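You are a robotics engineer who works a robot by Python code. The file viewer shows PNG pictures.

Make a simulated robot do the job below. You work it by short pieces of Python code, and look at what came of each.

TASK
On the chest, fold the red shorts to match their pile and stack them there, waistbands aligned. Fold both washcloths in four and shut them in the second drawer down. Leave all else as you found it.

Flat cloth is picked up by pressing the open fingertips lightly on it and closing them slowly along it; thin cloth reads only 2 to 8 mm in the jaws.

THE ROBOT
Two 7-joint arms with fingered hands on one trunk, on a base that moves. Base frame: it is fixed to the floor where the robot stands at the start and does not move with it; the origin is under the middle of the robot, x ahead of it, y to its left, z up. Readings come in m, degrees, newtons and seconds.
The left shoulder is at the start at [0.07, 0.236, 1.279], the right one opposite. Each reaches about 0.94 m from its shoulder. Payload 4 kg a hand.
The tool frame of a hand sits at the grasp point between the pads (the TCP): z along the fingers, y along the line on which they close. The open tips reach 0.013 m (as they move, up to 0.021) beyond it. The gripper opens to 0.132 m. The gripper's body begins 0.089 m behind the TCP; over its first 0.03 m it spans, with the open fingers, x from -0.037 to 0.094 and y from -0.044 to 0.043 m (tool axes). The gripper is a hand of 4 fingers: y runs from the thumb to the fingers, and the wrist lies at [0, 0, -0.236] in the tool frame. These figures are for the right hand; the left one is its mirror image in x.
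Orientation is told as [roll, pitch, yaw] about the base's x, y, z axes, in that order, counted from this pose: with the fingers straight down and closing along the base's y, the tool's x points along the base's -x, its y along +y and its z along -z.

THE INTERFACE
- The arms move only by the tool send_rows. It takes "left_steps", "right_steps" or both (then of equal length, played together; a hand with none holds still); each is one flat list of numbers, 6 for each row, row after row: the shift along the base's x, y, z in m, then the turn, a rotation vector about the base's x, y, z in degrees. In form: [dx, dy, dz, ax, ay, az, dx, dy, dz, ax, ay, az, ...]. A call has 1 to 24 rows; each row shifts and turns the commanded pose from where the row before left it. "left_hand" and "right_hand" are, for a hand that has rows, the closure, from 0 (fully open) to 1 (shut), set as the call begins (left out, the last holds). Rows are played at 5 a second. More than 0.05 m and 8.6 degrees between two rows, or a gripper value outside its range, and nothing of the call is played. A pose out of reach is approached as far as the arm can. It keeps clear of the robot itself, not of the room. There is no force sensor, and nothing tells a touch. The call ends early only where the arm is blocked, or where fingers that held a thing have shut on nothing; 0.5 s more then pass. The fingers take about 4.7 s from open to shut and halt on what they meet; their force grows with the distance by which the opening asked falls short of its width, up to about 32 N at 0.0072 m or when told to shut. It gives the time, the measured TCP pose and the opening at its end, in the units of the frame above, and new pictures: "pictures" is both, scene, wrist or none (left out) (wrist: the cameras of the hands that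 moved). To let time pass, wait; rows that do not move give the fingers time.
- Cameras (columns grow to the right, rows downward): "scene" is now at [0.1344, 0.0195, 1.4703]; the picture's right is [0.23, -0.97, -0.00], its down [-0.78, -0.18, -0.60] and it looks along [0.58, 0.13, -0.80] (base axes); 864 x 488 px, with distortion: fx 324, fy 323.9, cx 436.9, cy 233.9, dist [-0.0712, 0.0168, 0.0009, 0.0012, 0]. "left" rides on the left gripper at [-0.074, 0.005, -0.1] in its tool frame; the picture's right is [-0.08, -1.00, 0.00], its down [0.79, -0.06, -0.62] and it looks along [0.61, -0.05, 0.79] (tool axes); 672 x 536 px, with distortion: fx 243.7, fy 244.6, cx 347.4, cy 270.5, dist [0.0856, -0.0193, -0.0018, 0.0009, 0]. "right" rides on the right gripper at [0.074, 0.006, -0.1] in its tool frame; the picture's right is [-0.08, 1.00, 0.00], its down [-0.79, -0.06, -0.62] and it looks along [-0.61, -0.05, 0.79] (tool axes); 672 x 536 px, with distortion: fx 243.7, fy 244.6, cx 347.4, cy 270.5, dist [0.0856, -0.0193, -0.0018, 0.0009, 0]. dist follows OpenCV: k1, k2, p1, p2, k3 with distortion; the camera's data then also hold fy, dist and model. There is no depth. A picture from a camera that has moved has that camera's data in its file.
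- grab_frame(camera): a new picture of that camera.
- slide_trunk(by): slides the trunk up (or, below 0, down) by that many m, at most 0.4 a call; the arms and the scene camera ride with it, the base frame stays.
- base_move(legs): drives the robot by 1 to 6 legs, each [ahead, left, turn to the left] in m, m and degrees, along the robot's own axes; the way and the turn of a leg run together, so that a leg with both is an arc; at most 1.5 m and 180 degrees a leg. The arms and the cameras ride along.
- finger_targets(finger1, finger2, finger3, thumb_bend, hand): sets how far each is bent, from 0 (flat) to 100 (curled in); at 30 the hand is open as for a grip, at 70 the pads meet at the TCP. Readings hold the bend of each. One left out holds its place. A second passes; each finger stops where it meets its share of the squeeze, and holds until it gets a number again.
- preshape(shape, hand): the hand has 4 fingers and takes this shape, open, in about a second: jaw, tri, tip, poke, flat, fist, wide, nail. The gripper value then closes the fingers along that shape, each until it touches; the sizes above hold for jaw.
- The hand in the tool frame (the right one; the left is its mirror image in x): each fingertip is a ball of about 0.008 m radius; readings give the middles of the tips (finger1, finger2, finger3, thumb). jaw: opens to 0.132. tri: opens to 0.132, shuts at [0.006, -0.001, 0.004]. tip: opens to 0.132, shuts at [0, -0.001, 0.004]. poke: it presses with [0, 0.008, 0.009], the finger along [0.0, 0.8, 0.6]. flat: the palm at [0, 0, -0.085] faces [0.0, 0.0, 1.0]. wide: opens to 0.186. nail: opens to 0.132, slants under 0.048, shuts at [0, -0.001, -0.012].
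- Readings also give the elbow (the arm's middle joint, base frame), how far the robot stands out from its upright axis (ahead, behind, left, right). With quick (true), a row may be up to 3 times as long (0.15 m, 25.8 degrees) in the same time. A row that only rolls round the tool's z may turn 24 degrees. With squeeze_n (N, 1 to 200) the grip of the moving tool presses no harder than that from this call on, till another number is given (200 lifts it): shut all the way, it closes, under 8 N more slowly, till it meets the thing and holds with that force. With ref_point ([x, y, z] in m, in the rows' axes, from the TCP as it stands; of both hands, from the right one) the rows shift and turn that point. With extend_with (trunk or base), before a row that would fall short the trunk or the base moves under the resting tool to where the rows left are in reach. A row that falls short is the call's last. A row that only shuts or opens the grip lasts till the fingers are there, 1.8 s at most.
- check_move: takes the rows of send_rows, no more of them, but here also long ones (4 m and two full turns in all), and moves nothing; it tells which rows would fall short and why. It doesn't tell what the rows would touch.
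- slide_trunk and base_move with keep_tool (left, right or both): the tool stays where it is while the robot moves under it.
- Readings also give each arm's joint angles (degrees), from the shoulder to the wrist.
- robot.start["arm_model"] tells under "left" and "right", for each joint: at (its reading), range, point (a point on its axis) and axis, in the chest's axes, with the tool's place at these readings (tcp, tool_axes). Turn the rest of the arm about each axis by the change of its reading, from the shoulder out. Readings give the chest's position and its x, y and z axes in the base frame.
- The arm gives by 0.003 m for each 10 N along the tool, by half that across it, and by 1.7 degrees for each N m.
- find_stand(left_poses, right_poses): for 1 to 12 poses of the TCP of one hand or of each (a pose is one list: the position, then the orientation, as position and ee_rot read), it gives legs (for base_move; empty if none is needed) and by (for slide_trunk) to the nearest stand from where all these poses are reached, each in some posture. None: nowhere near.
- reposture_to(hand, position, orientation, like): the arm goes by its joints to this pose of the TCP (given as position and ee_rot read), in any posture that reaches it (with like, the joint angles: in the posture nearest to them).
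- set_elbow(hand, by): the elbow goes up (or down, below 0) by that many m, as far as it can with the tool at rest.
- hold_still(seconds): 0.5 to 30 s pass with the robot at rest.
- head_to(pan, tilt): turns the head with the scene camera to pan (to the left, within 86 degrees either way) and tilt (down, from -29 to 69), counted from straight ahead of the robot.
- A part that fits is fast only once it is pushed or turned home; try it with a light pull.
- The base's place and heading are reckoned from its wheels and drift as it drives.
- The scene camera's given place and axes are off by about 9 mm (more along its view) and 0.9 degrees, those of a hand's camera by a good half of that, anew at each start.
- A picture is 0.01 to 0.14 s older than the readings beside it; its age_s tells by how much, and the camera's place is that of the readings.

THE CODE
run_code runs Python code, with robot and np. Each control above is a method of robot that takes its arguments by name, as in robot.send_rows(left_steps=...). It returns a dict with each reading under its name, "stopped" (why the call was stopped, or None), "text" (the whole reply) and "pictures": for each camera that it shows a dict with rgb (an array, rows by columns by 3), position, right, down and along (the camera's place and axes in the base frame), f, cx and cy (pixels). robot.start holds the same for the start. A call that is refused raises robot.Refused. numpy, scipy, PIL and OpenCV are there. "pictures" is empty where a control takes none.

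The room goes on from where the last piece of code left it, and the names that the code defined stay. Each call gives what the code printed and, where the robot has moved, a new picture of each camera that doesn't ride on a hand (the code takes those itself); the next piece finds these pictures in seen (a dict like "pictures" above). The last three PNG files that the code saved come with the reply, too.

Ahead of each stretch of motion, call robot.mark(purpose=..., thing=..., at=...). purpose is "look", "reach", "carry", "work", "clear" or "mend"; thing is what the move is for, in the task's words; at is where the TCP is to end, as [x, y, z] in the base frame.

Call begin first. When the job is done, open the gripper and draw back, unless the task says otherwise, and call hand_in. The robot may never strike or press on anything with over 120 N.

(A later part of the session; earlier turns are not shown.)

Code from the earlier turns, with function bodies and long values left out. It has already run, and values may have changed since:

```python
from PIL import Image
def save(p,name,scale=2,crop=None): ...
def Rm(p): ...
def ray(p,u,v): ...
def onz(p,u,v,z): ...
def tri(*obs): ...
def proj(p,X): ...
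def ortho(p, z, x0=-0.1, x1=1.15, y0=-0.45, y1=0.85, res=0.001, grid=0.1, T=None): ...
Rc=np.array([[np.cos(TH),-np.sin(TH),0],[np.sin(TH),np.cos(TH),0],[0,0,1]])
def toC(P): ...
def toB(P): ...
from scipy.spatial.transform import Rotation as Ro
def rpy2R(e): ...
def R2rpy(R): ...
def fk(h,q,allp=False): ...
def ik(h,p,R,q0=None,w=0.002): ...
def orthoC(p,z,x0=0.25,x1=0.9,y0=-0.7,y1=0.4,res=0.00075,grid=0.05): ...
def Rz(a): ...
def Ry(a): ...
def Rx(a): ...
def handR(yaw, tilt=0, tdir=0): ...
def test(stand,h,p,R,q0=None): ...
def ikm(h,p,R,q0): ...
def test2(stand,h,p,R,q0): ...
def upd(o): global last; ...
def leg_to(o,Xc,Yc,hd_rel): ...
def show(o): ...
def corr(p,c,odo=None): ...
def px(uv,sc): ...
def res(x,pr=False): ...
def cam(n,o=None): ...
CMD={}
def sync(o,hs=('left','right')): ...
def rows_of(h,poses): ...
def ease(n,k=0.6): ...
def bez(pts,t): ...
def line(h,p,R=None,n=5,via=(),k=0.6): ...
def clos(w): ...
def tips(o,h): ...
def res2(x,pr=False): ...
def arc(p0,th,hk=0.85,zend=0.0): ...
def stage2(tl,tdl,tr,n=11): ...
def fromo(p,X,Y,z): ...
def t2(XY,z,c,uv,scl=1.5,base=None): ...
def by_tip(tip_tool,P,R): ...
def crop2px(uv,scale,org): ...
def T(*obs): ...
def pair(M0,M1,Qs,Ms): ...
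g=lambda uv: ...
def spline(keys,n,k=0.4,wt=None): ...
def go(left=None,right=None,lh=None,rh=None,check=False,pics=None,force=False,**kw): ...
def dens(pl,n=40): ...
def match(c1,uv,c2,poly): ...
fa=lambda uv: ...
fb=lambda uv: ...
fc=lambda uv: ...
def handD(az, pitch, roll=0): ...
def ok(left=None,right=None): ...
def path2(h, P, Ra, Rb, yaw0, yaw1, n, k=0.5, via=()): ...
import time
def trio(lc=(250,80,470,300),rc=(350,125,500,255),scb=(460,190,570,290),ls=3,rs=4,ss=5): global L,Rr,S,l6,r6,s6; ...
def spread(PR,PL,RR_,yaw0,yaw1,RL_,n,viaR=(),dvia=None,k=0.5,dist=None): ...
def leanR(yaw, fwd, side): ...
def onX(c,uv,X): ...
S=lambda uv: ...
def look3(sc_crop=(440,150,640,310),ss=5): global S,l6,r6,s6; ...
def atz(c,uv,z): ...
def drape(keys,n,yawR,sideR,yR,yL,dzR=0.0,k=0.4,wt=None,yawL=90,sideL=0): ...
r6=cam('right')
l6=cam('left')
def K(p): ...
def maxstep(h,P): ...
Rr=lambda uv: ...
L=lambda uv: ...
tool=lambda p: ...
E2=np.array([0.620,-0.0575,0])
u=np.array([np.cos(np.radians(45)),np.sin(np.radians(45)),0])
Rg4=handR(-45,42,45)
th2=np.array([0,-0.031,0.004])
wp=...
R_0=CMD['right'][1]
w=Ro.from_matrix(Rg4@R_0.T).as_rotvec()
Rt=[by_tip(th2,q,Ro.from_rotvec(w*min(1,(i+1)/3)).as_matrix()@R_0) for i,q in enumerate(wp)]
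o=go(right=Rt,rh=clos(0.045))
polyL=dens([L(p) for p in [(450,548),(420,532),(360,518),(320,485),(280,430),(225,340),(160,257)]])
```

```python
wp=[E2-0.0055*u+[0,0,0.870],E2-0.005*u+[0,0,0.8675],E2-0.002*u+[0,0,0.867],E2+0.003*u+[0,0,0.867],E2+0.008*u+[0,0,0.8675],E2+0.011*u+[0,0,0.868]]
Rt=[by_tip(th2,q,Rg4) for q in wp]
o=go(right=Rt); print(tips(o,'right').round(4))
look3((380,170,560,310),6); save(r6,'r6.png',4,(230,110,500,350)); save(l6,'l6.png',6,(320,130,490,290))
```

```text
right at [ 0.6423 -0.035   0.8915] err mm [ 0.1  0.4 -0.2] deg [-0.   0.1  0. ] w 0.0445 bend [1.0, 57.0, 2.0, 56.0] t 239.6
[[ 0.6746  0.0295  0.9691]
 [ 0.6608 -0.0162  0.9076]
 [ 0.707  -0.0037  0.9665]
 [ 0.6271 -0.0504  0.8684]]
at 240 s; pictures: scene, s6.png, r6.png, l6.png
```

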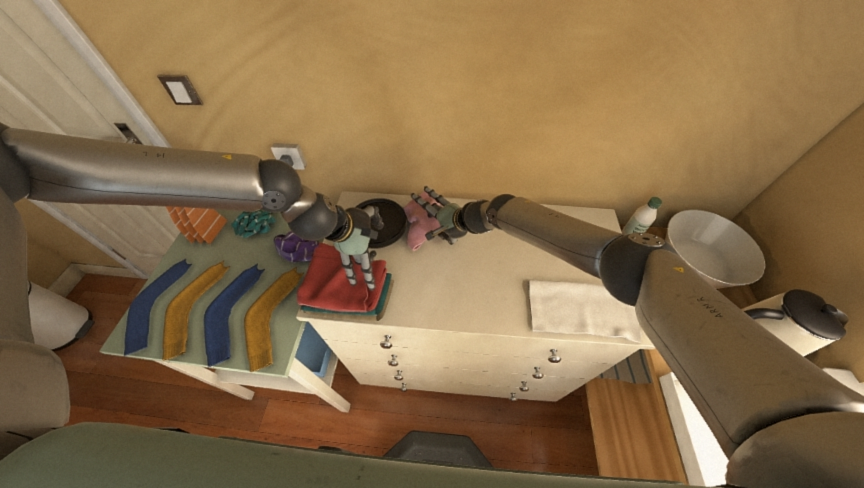

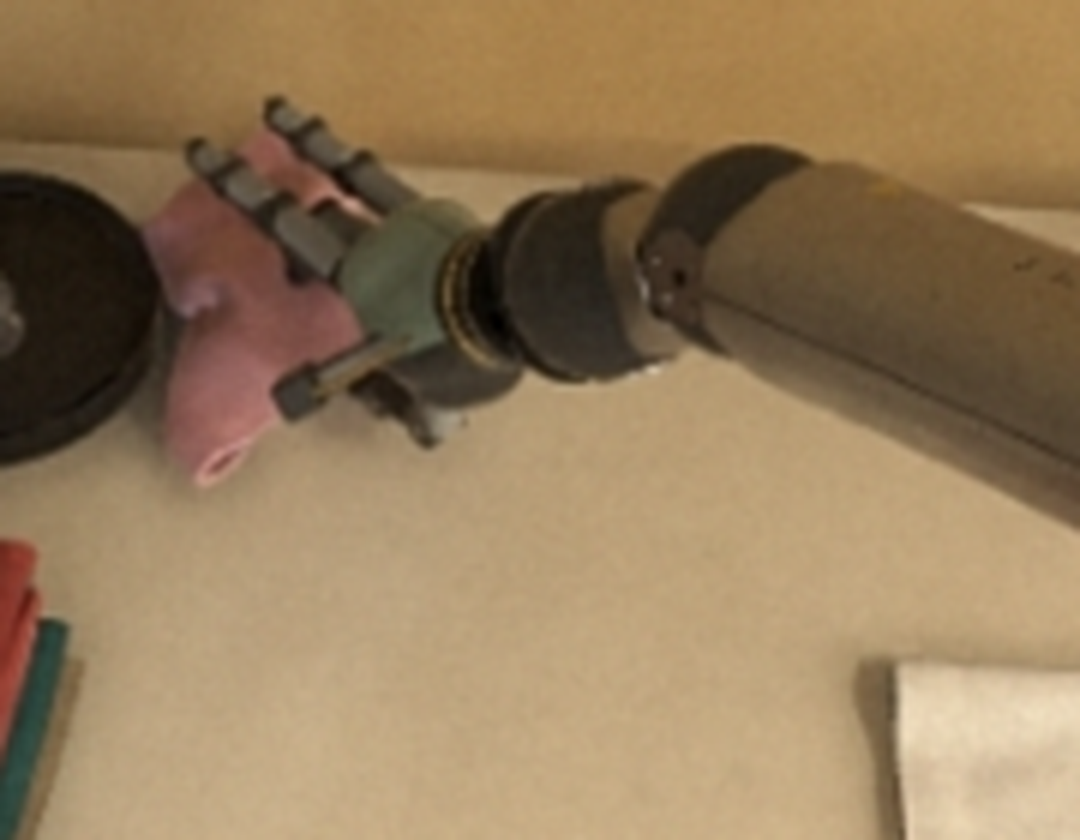

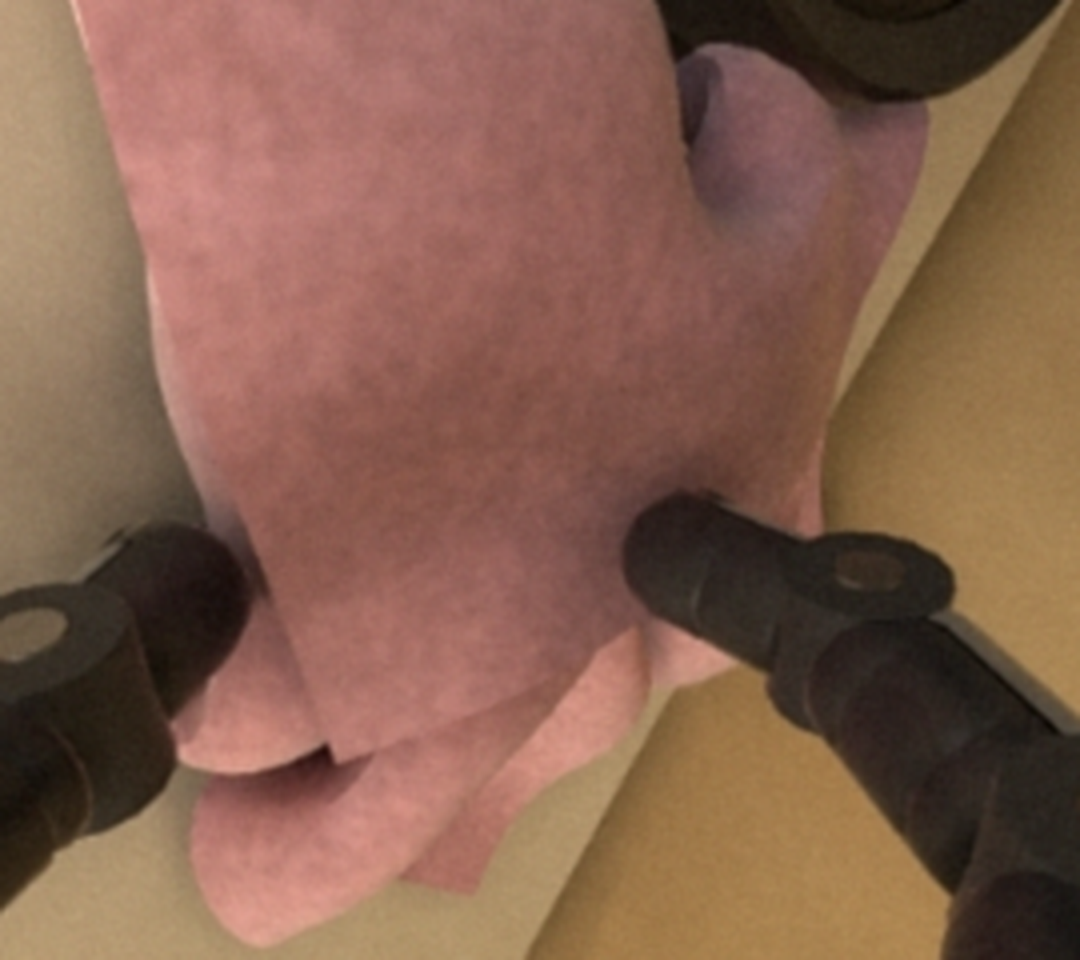

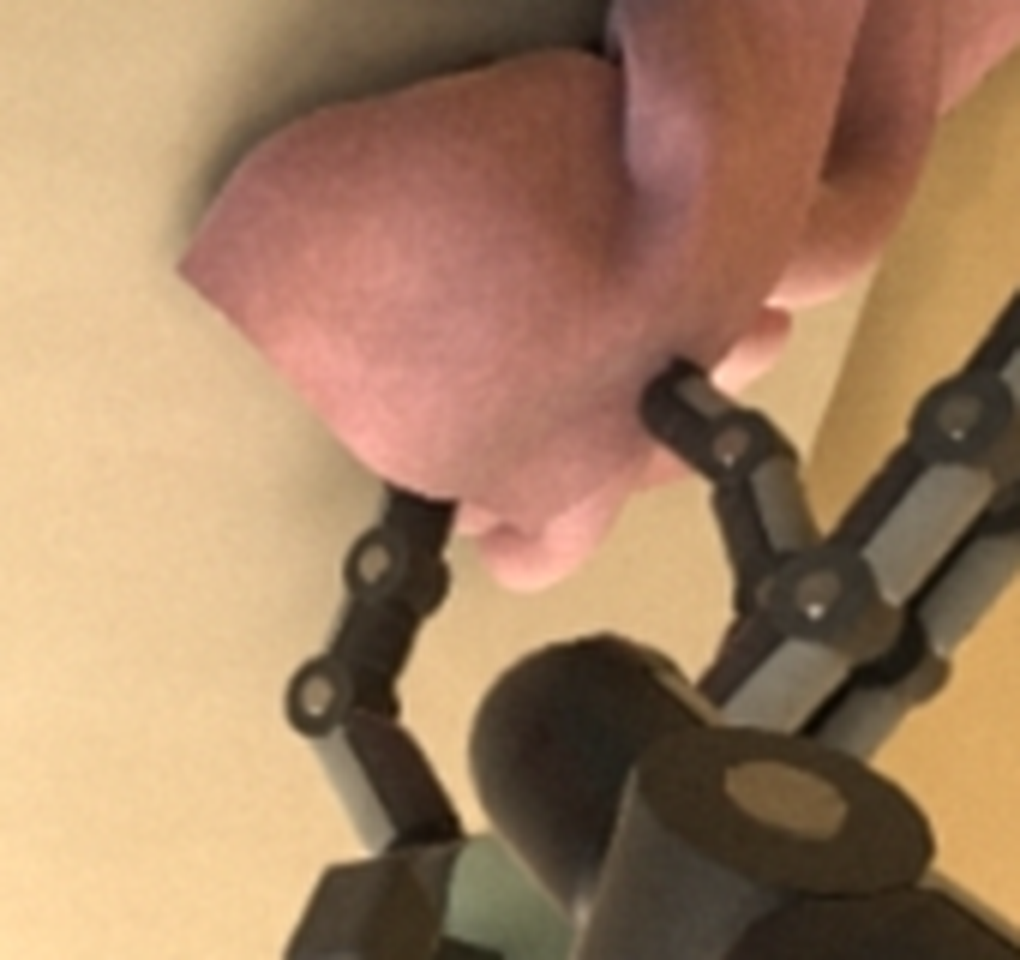

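```python
pc=toC(o['right_position']); Rt_=CMD['right'][1]
P_,e=T((r6,Rr((335,762))),(l6,L((527,533)))); print('P',P_,e,tool(P_))
polyL=dens([L(p) for p in [(527,533),(460,503),(390,486),(340,440),(270,360),(178,268)]])
for q in [(305,680),(270,590),(240,505),(195,390),(150,255)]:
    m=match(r6,Rr(q),l6,polyL); print(q,m,[tool(x) for x in m])
save(r6,'r7.png',12,(250,210,340,315))
```

```text
P [ 0.649  -0.0613  0.8814] [0.0013, 0.0013] [-0.0234 -0.0171 -0.0018]
(305, 680) [[0.637, -0.052, 0.883]] [array([-0.0083, -0.0174, -0.0043])]
(270, 590) [[0.626, -0.043, 0.883]] [array([ 0.0058, -0.0185, -0.0052])]
(240, 505) [[0.617, -0.036, 0.885]] [array([ 0.0172, -0.0182, -0.0076])]
(195, 390) [[0.606, -0.028, 0.887]] [array([ 0.0306, -0.0184, -0.0106])]
(150, 255) [[0.596, -0.02, 0.889]] [array([ 0.0433, -0.0182, -0.013 ])]
at 240 s; pictures: r7.png
```

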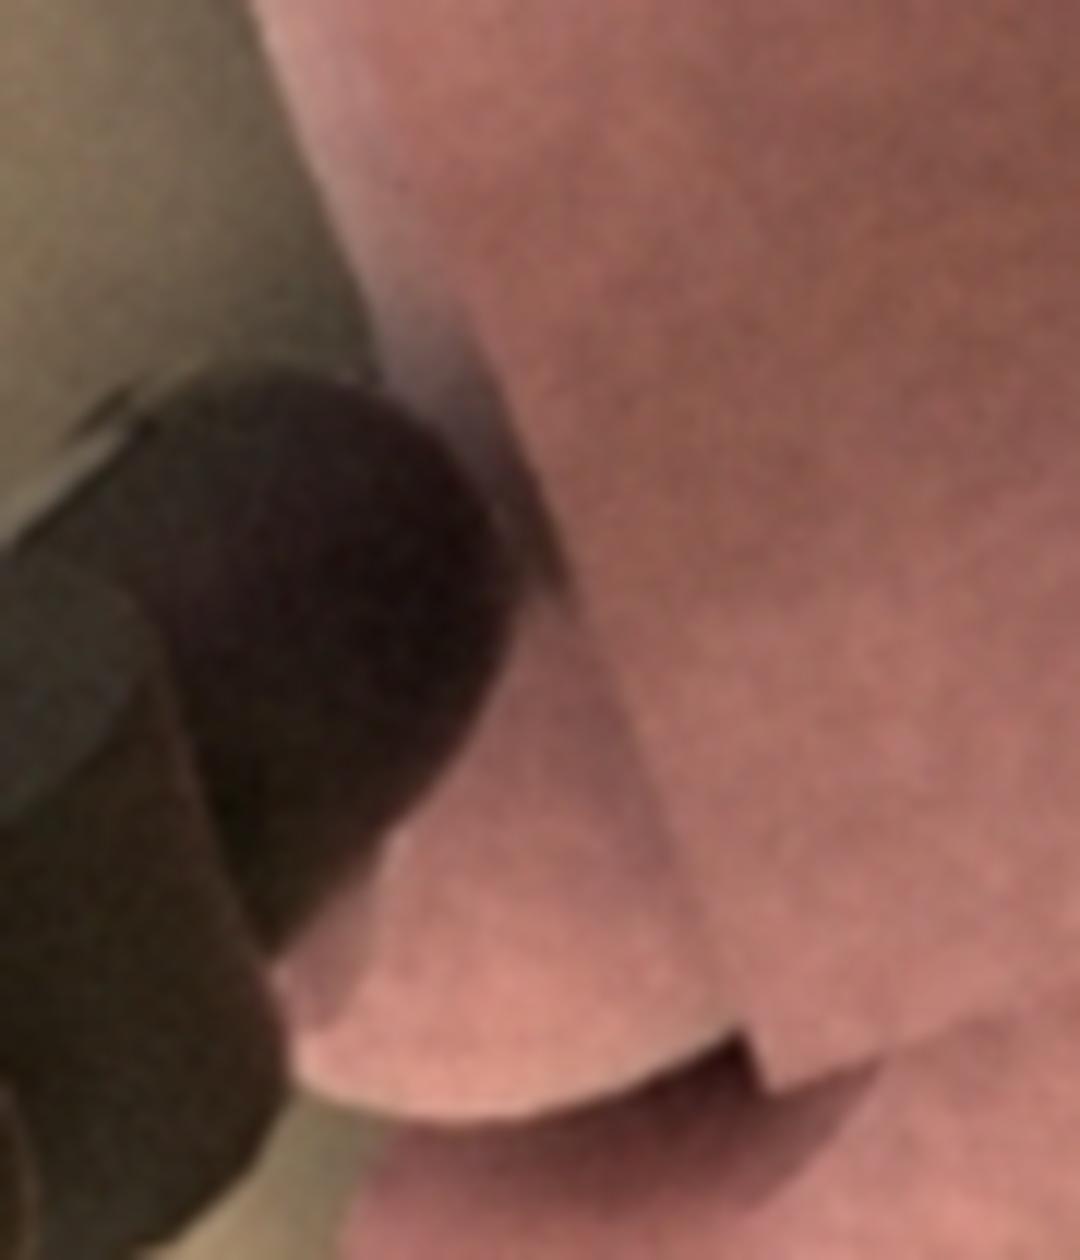

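```python
Rt=[]
for i in range(10):
    t=min(1,(i+1)/8); ty=-0.031+0.0215*t
    q=E2+(0.011+0.001*t)*u+np.array([0,0,0.868+0.013*t**1.5])
    Rt.append(by_tip([0,ty,0.004],q,Rg4))
o=go(right=Rt,rh=1.0); print(tips(o,'right').round(4)); show(o)
look3((380,170,560,310),6); save(r6,'r6.png',4,(230,110,500,350)); save(l6,'l6.png',6,(320,130,490,290))
```

```text
right at [ 0.6316 -0.0457  0.8901] err mm [ 0.   0.2 -0.2] deg [-0.   0.1  0. ] w 0.0 bend [4.0, 70.0, 5.0, 69.0] t 242.0
[[ 0.6639  0.0181  0.964 ]
 [ 0.6382 -0.0387  0.8901]
 [ 0.6953 -0.015   0.9609]
 [ 0.6261 -0.0505  0.878 ]]
left C [0.4706 0.09   1.0306] rpyC [-29.3   7.5  78.1] w 0.0504 bend [1.0, 55.0, 1.0, 55.0] q [99.2, 48.9, -124.7, 117.4, -37.1, -25.2, -42.5]
right C [ 0.6316 -0.0457  0.8901] rpyC [ 41.9   0.1 -45. ] w 0.0 bend [4.0, 70.0, 5.0, 69.0] q [61.2, 11.6, -94.2, 52.6, -22.1, -7.7, 74.4]
t 242.0 base C [-0.0835 -0.0894] 0.4 chest z 1.4179
at 242 s; pictures: scene, s6.png, r6.png, l6.png
```

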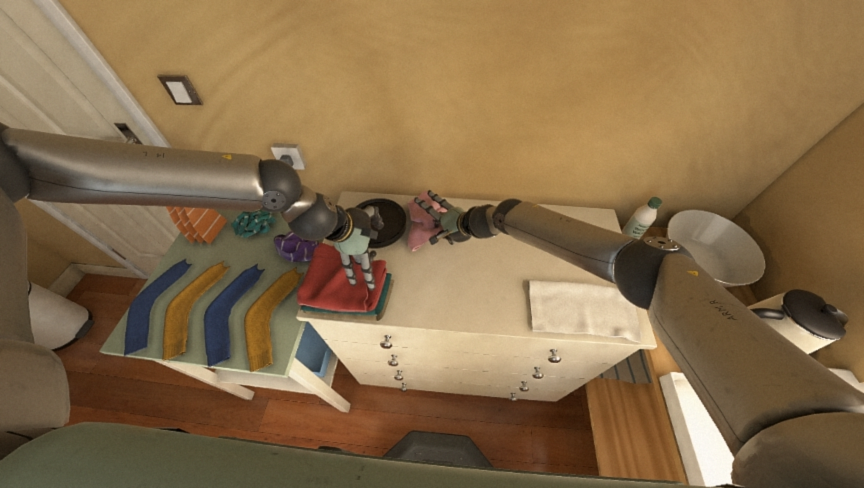

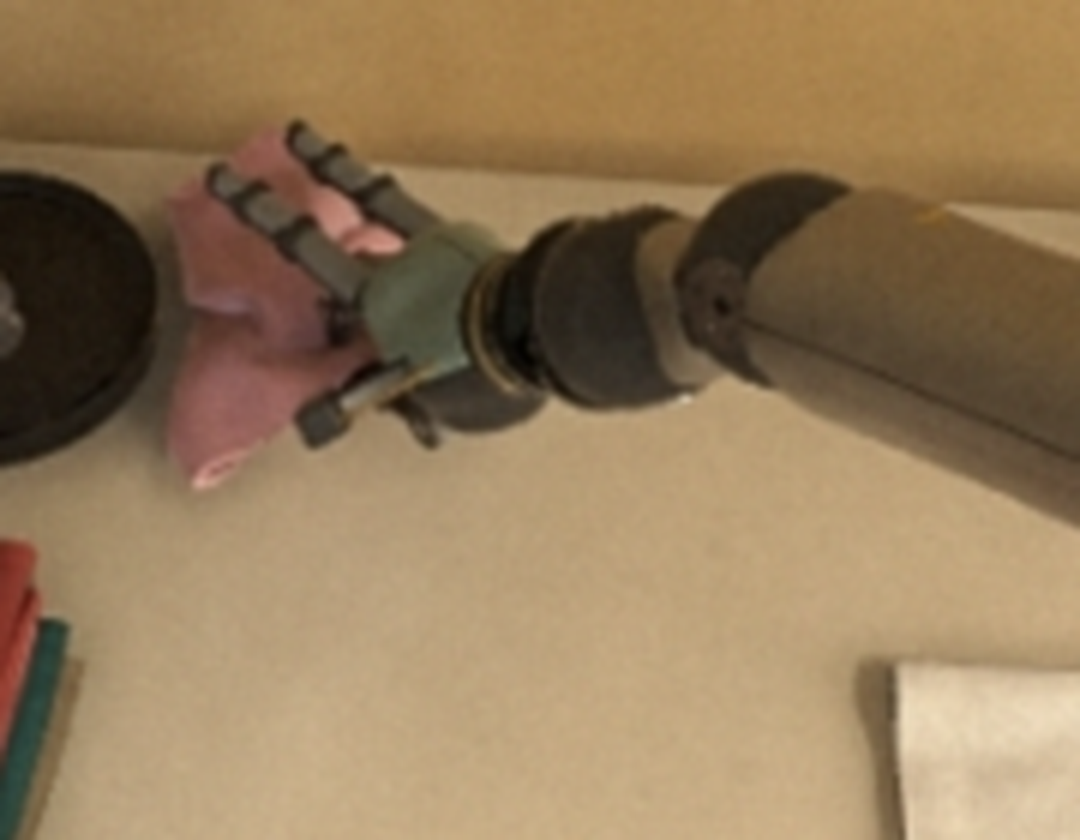

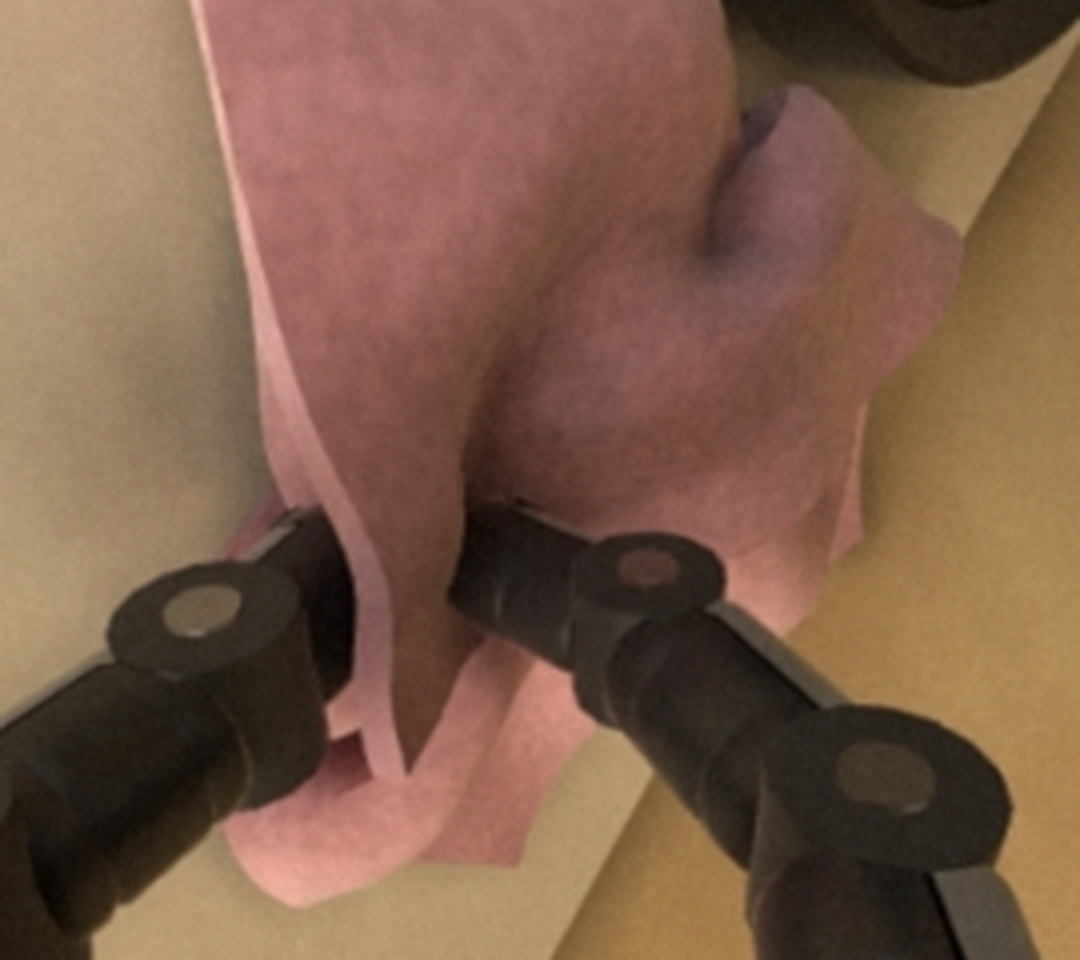

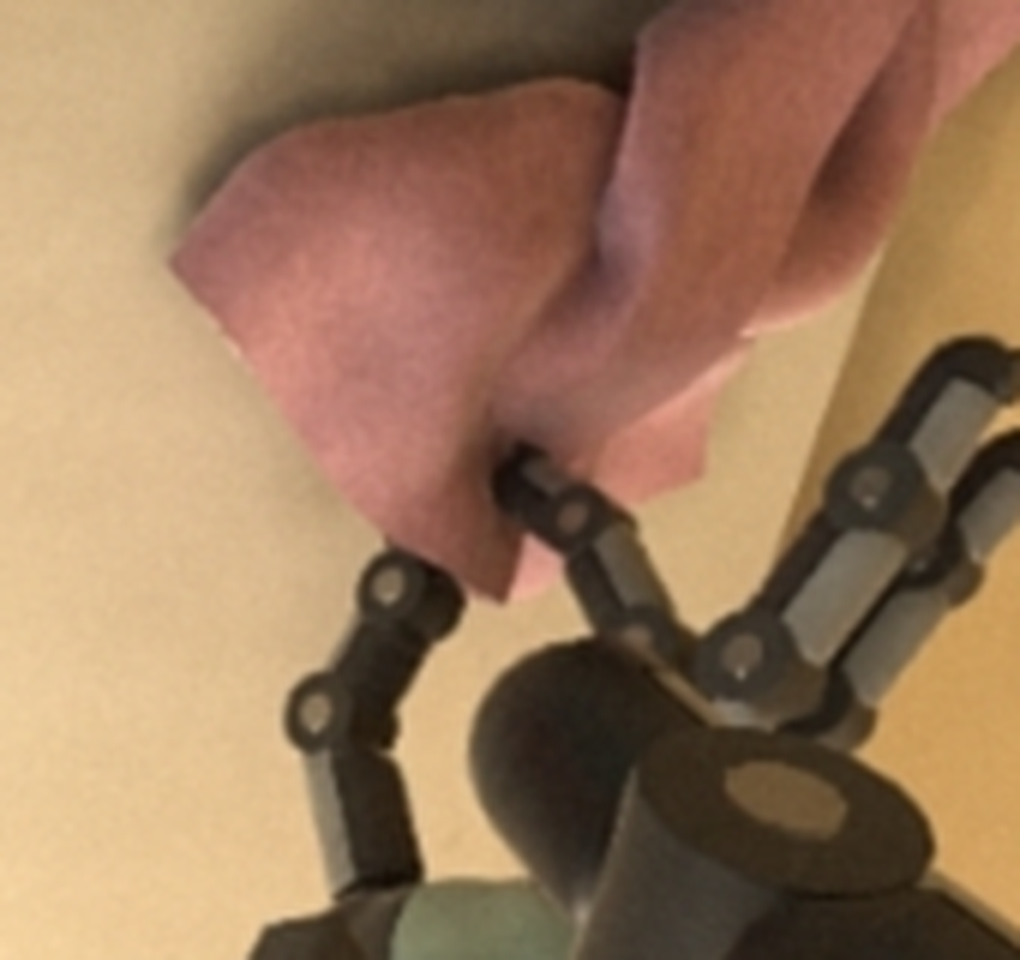

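```python
pc=toC(o['right_position']); Rt_=CMD['right'][1]
P_,e=T((r6,Rr((407,775))),(l6,L((500,602)))); print('P',P_,e,tool(P_))
Rh=handR(-30,42,-30); Ph=np.array([0.56,-0.20,1.25])
Rt=line('right',Ph,Rh,n=22,via=[np.array([0.63,-0.05,1.02]),np.array([0.60,-0.12,1.17])],k=0.5)
print(ok(right=Rt),maxstep('right',Rt))
Lf=line('left',np.array([0.37,0.03,1.10]),handD(-40,35),n=22)
print(ok(Lf,Rt))
```

```text
P [ 0.6307 -0.0649  0.8969] [0.0021, 0.0021] [-0.0129 -0.006  -0.0145]
every row is in reach [0.025 3.294]
every row is in reach
at 242 s; pictures: scene
```

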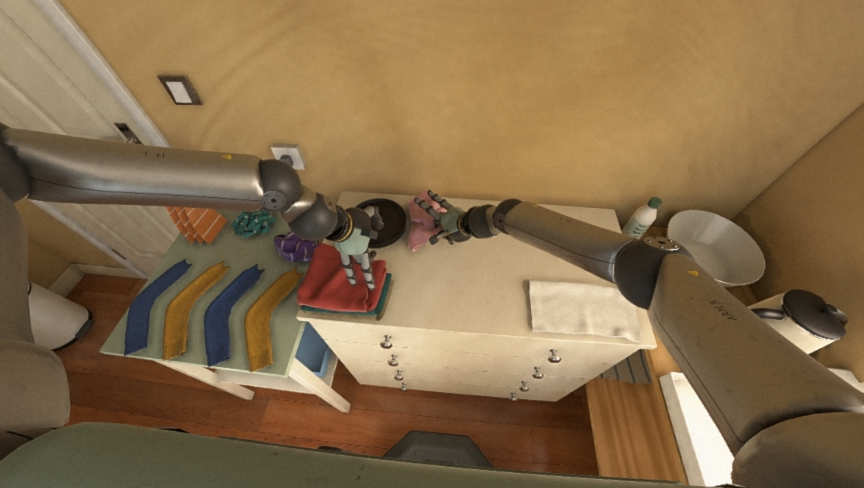

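```python
robot.mark(purpose='work',thing='pink washcloth: lift by one corner to open it',at=toB(Ph).tolist())
o=go(left=Lf,right=Rt,lh=clos(0.045)); show(o); time.sleep(1.0)
look3((380,100,600,320),4)
```

```text
left at [0.3699 0.0311 1.1007] err mm [-0.1  1.1  0.7] deg [-0.   0.  -0.1] w 0.0441 bend [1.0, 56.0, 2.0, 57.0] t 247.4
right at [ 0.5591 -0.1995  1.2499] err mm [-0.9  0.5 -0.1] deg [0.  0.3 0.1] w 0.0 bend [26.0, 71.0, 27.0, 69.0] t 247.4
left C [0.3699 0.0311 1.1007] rpyC [  0.   55.  139.9] w 0.0441 bend [1.0, 56.0, 2.0, 57.0] q [83.3, 71.5, -123.0, 141.2, 2.3, -34.7, -16.7]
right C [ 0.5591 -0.1995  1.2499] rpyC [ -0.2 -41.7 -29.8] w 0.0 bend [26.0, 71.0, 27.0, 69.0] q [125.0, 6.1, -121.9, 97.9, -78.0, -6.2, 116.3]
t 247.4 base C [-0.0835 -0.0894] 0.4 chest z 1.4164
at 249 s; pictures: scene, l6.png, r6.png, s6.png
```

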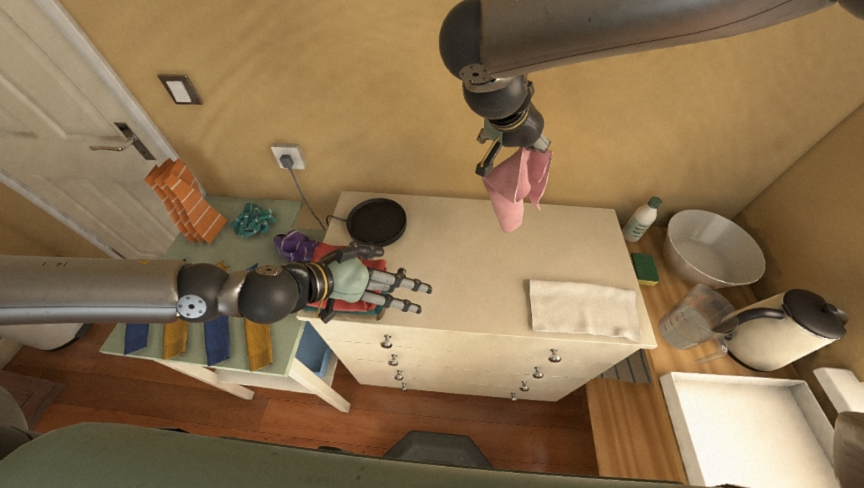

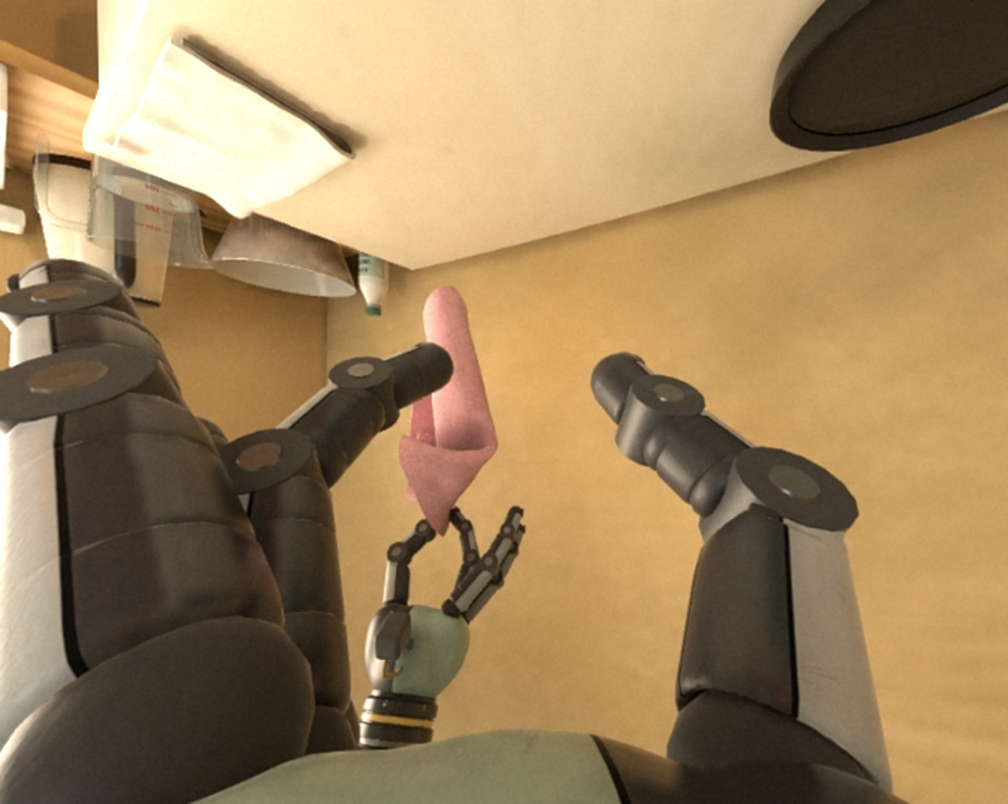

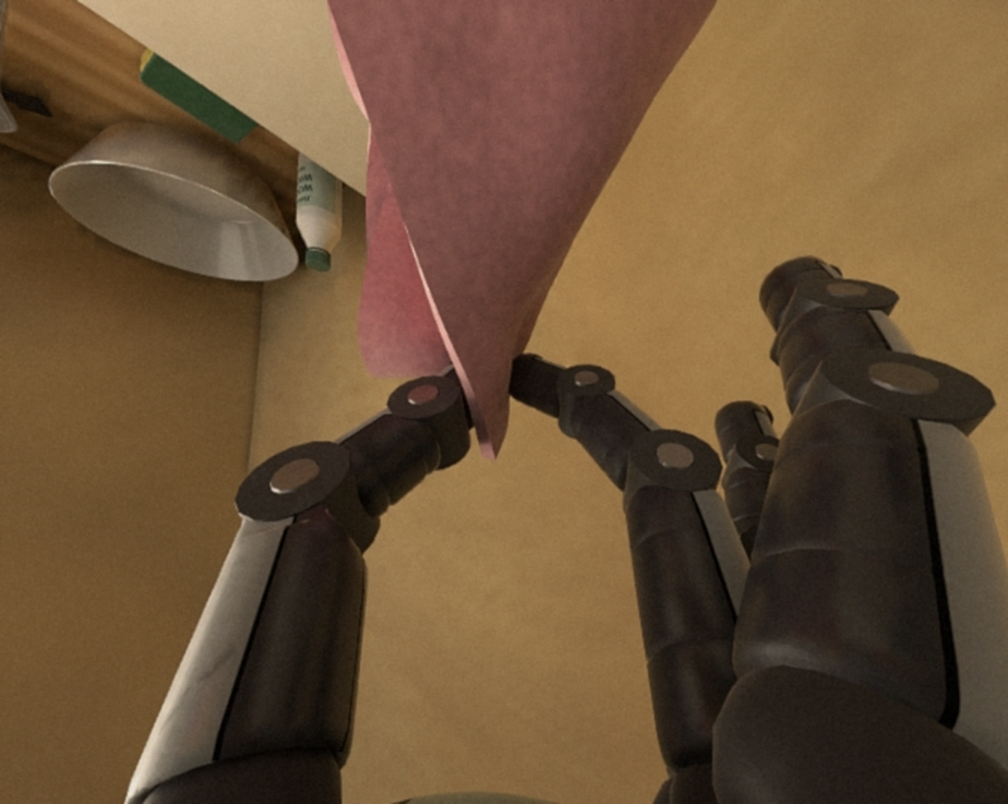

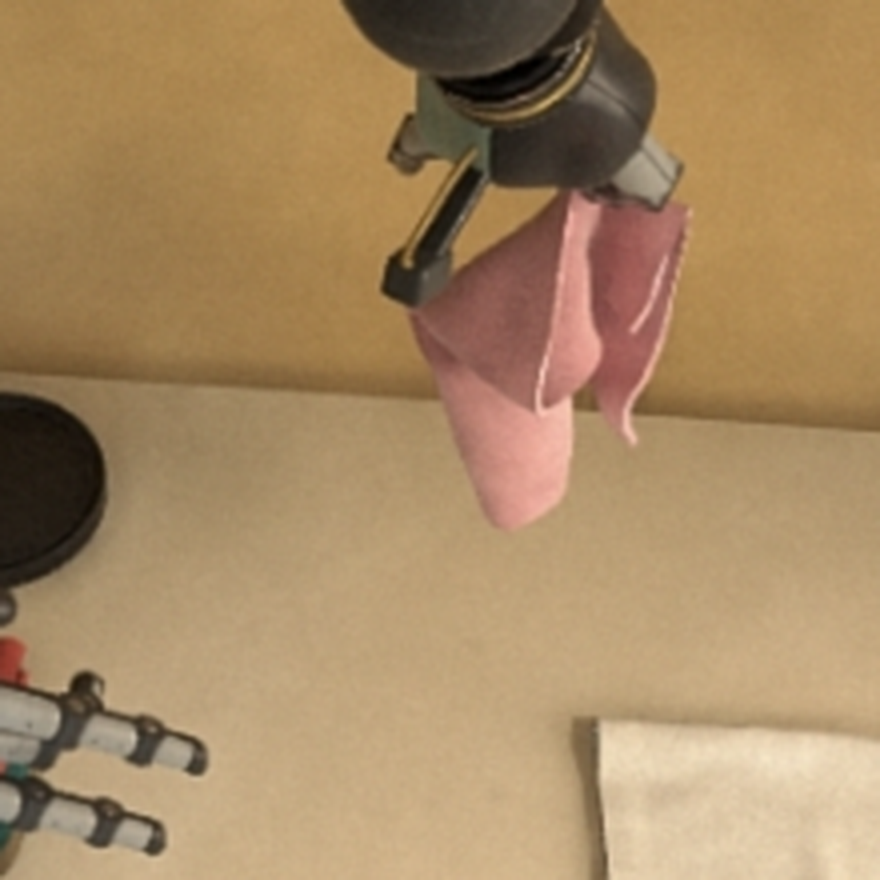

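```python
o=upd(robot.hold_still(seconds=1.5))
l6=cam('left'); r6=cam('right'); s6=cam('scene')
save(s6,'s6.png',10,(470,135,570,245)); 
Image.fromarray(l6['rgb']).crop((250,180,350,370)).resize((600,1140),Image.LANCZOS).rotate(180).save('l6.png')
save(r6,'r6.png',3,(180,0,500,330))
```

```text
at 254 s; pictures: scene, s6.png, l6.png, r6.png
```

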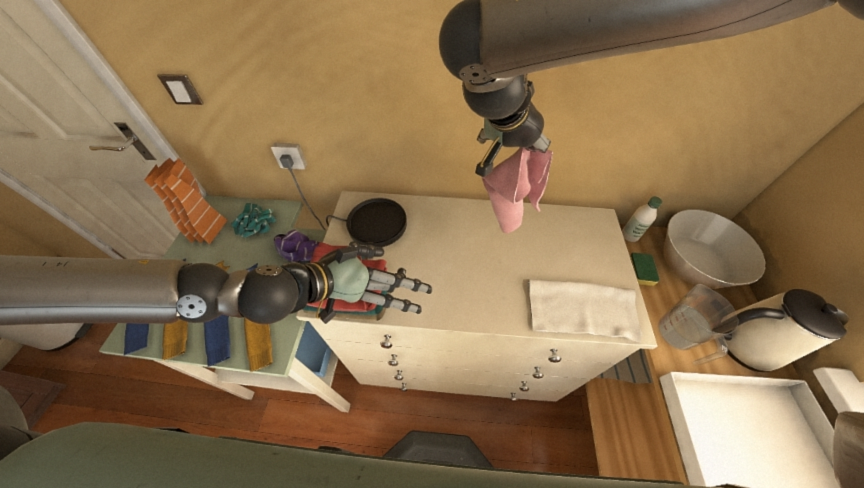

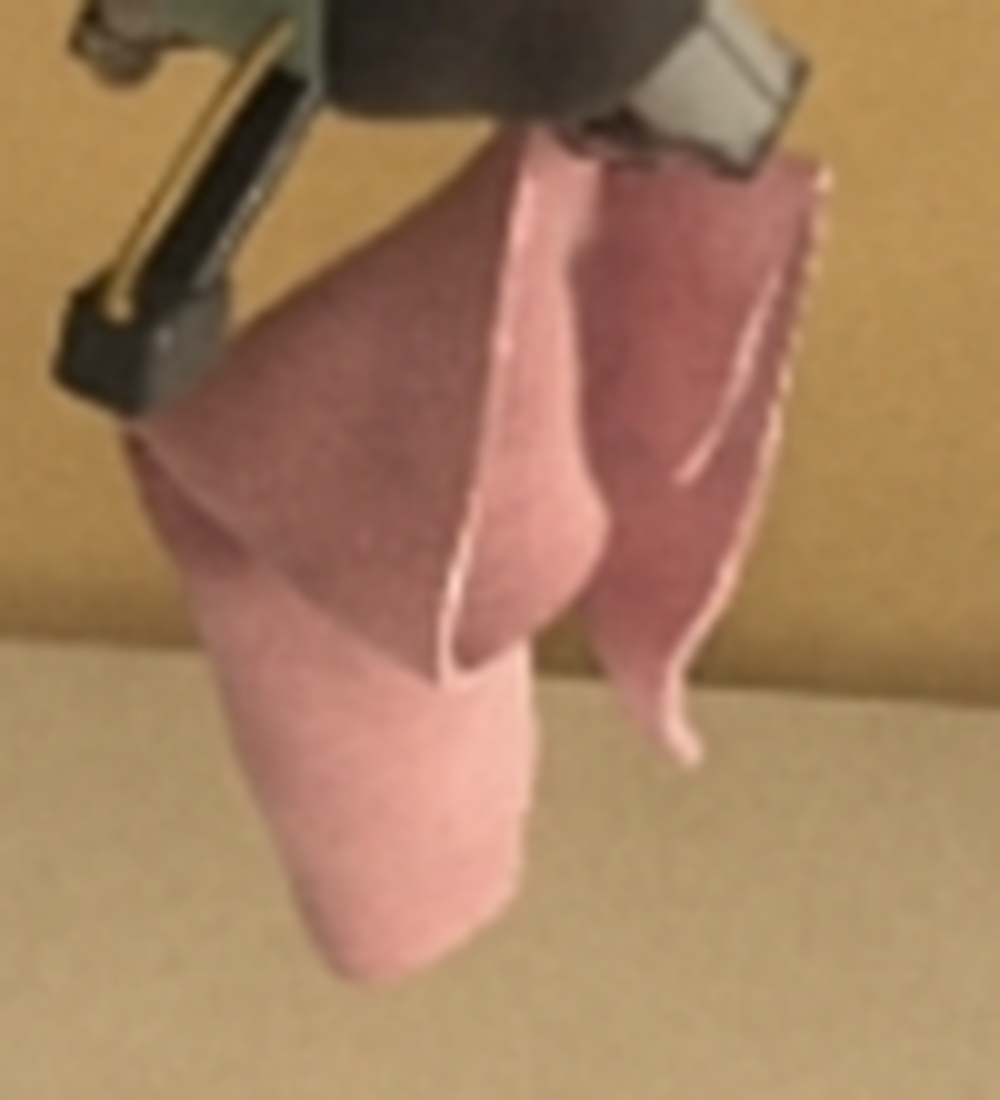

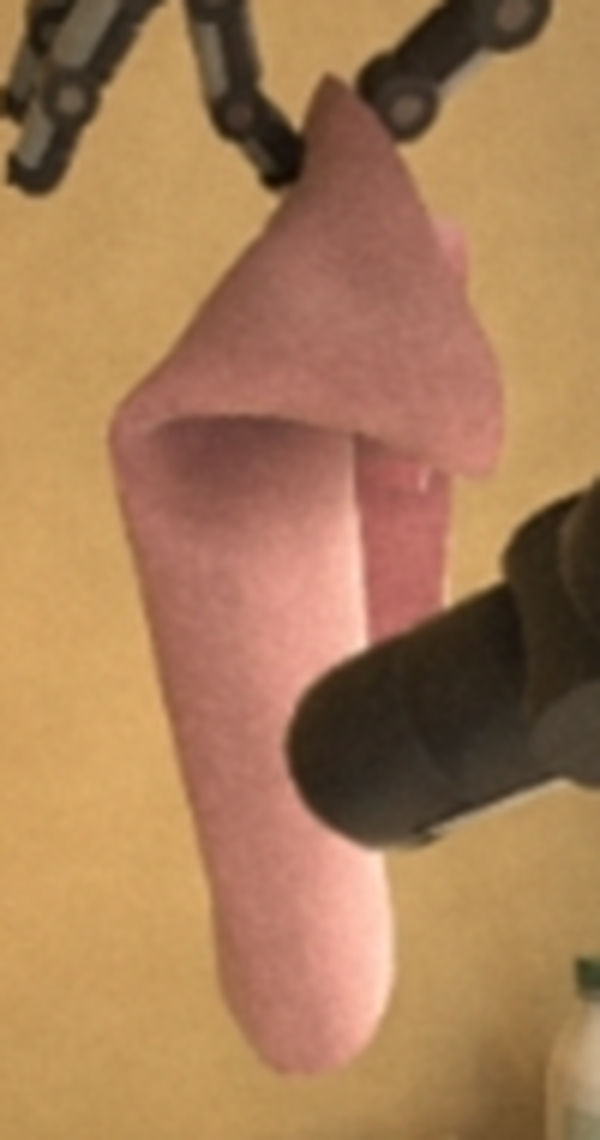

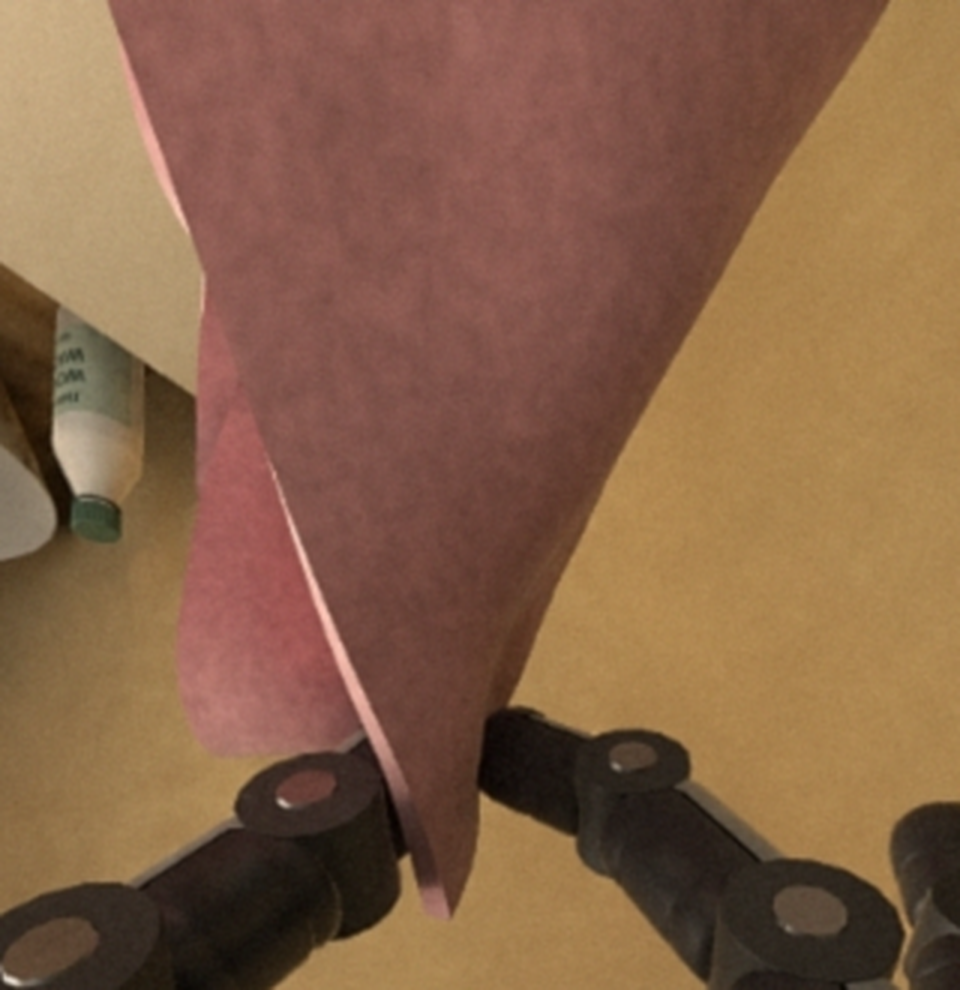

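```python
S=lambda uv:crop2px(uv,10,(470,135)); L=lambda uv:crop2px((599-uv[0],1139-uv[1]),6,(250,180)); Rr=lambda uv:crop2px(uv,3,(180,0))
print('Q1',T((s6,S((682,480))),(l6,L((424,492)))))
print('loop',T((s6,S((445,682))),(l6,L((492,470)))))
print('left bulge',T((s6,S((128,432))),(l6,L((112,425)))))
print('bottom',T((s6,S((370,982))),(l6,L((300,1075)))))
print('top flap',T((s6,S((825,165))),(l6,L((462,222))),(r6,Rr((200,748)))))
o_,d=ray(s6,*S((695,762))); o_=toC(o_); d=Rc.T@d
for z in (1.14,1.12,1.10,1.08,1.06,1.04):
    p=o_+d*(z-o_[2])/d[2]; q=proj(l6,toB(p))[0]; print(z,p.round(3),(599-((q[0]-250+.5)*6),1139-((q[1]-180+.5)*6)))
```

```text
Q1 (array([ 0.5466, -0.2498,  1.163 ]), [0.003, 0.003])
loop (array([ 0.4886, -0.199 ,  1.1591]), [0.003, 0.003])
left bulge (array([ 0.5513, -0.1347,  1.1647]), [0.0003, 0.0003])
bottom (array([ 0.5468, -0.2129,  0.9961]), [0.0008, 0.0008])
top flap (array([ 0.5456, -0.2552,  1.2418]), [0.0044, 0.005, 0.0052])
1.14 [ 0.493 -0.251  1.14 ] (np.float64(580.3602299555076), np.float64(561.1126482809532))
1.12 [ 0.512 -0.258  1.12 ] (np.float64(529.2814707667095), np.float64(636.2208076994714))
1.1 [ 0.531 -0.265  1.1  ] (np.float64(482.85806421625523), np.float64(704.8929544230689))
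1.08 [ 0.549 -0.272  1.08 ] (np.float64(440.43024559855166), np.float64(768.0125797062344))
1.06 [ 0.568 -0.279  1.06 ] (np.float64(401.4600425795643), np.float64(826.2992034126389))
1.04 [ 0.586 -0.285  1.04 ] (np.float64(365.5050739710181), np.float64(880.3448185507166))
at 254 s; pictures: none, as the robot has not moved
```

```python
qr=last['right_joint angles']; ql=last['left_joint angles']; st=(-0.0835,-0.0894,0.4,1.417)
for yaw,tilt,td in ((135,25,100),(135,35,110),(130,30,90)):
  for P in ([0.53,-0.22,1.20],[0.50,-0.20,1.22]):
    Rt=path2('right',np.array(P),CMD['right'][1],handR(yaw,tilt,td),-30,yaw,24,k=0.2)
    print(yaw,tilt,td,P,ok(right=Rt),maxstep('right',Rt),test2(st,'right',Rt[-1][0],Rt[-1][1],qr))
for az in (-55,-70,-85):
    for z in (0.97,1.03):
        print(az,z,test2(st,'left',[0.5,-0.16,z],handD(az,12),ql))
print(test2(st,'left',[0.56,0.0,1.25],handR(30,42,30),ql))
```

```text
135 25 100 [0.53, -0.22, 1.2] every row is in reach [0.003 7.85 ] q[ 111.   31. -116.   77.  -61.   41.  -81.] e0.0000 a0.0 elbow[ 0.28 -0.48  1.52]
135 25 100 [0.5, -0.2, 1.22] every row is in reach [0.003 7.85 ] q[ 114.   33. -114.   86.  -61.   38.  -74.] e0.0000 a0.0 elbow[ 0.27 -0.49  1.53]
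135 35 110 [0.53, -0.22, 1.2] every row is in reach [0.003 7.998] q[ 108.   28. -119.   67.  -60.   55.  -86.] e0.0000 a0.0 elbow[ 0.29 -0.46  1.5 ]
135 35 110 [0.5, -0.2, 1.22] every row is in reach [0.003 7.998] q[ 111.   33. -115.   78.  -60.   51.  -79.] e0.0000 a0.0 elbow[ 0.28 -0.49  1.51]
130 30 90 [0.53, -0.22, 1.2] every row is in reach [0.003 7.547] q[ 107.   38. -109.   83.  -59.   34.  -76.] e0.0000 a0.0 elbow[ 0.27 -0.51  1.49]
130 30 90 [0.5, -0.2, 1.22] every row is in reach [0.003 7.547] q[ 110.   40. -107.   91.  -59.   32.  -69.] e0.0000 a0.0 elbow[ 0.26 -0.52  1.51]
-55 0.97 q[ 29.  28. -68.  84.   1.   5. -52.] e0.0000 a0.0 elbow[0.14 0.28 1.14]
-55 1.03 q[ 33.  33. -69.  94.   0.  -2. -47.] e0.0000 a0.0 elbow[0.16 0.31 1.17]
-70 0.97 q[ 34.  26. -63.  73. -20.  20. -57.] e0.0000 a0.0 elbow[0.17 0.27 1.16]
-70 1.03 q[ 34.  30. -59.  84. -23.  14. -53.] e0.0000 a0.0 elbow[0.17 0.3  1.17]
-85 0.97 q[ 46.  21. -70.  56. -33.  39. -63.] e0.0000 a0.0 elbow[0.23 0.24 1.19]
-85 1.03 q[ 47.  26. -67.  69. -34.  32. -56.] e0.0000 a0.0 elbow[0.22 0.27 1.2 ]
q[ 129.   -1. -129.   94.  -71.   -0.  -62.] e0.0000 a0.0 elbow[0.26 0.11 1.62]
at 258 s; pictures: scene
```

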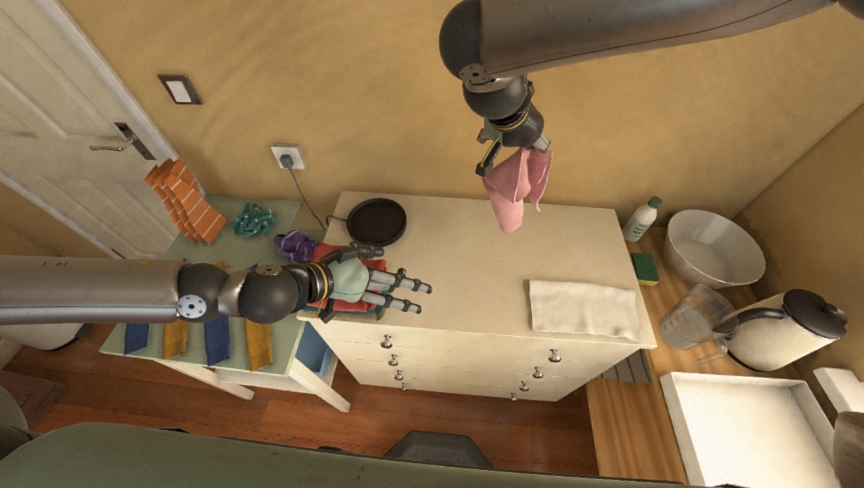

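```python
Rt=path2('right',np.array([0.53,-0.23,1.245]),CMD['right'][1],handR(135,35,110),-30,135,24,k=0.3)
Lf=line('left',np.array([0.43,-0.06,1.04]),handD(-60,12),n=24)
print(ok(Lf,Rt),maxstep('right',Rt))
robot.mark(purpose='mend',thing='pink washcloth: take a free corner with the left hand',at=toB([0.50,-0.18,1.02]).tolist())
o=go(left=Lf,right=Rt); show(o); time.sleep(1.5)
look3((450,130,600,280),6)
Image.fromarray(l6['rgb']).crop((230,60,460,390)).resize((690,990),Image.LANCZOS).rotate(180).save('l6.png')
```

```text
every row is in reach [0.002 8.405]
left at [ 0.4307 -0.0605  1.0406] err mm [ 0.7 -0.5  0.6] deg [-0.2 -0.1  0.1] w 0.0441 bend [1.0, 56.0, 2.0, 57.0] t 266.7
right at [ 0.5292 -0.2297  1.2447] err mm [-0.8  0.3 -0.3] deg [ 0.1 -0.1 -0.2] w 0.0 bend [26.0, 70.0, 27.0, 69.0] t 266.7
left C [ 0.4307 -0.0605  1.0406] rpyC [ -0.2  78.2 119.9] w 0.0441 bend [1.0, 56.0, 2.0, 57.0] q [64.4, 50.8, -120.3, 108.0, 30.2, 3.4, -31.1]
right C [ 0.5292 -0.2297  1.2447] rpyC [-16.6 -31.3 139.5] w 0.0 bend [26.0, 70.0, 27.0, 69.0] q [120.0, 29.2, -131.5, 74.5, -45.4, 62.1, -73.5]
t 266.7 base C [-0.0835 -0.0894] 0.4 chest z 1.4171
at 268 s; pictures: scene, r6.png, s6.png, l6.png
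```

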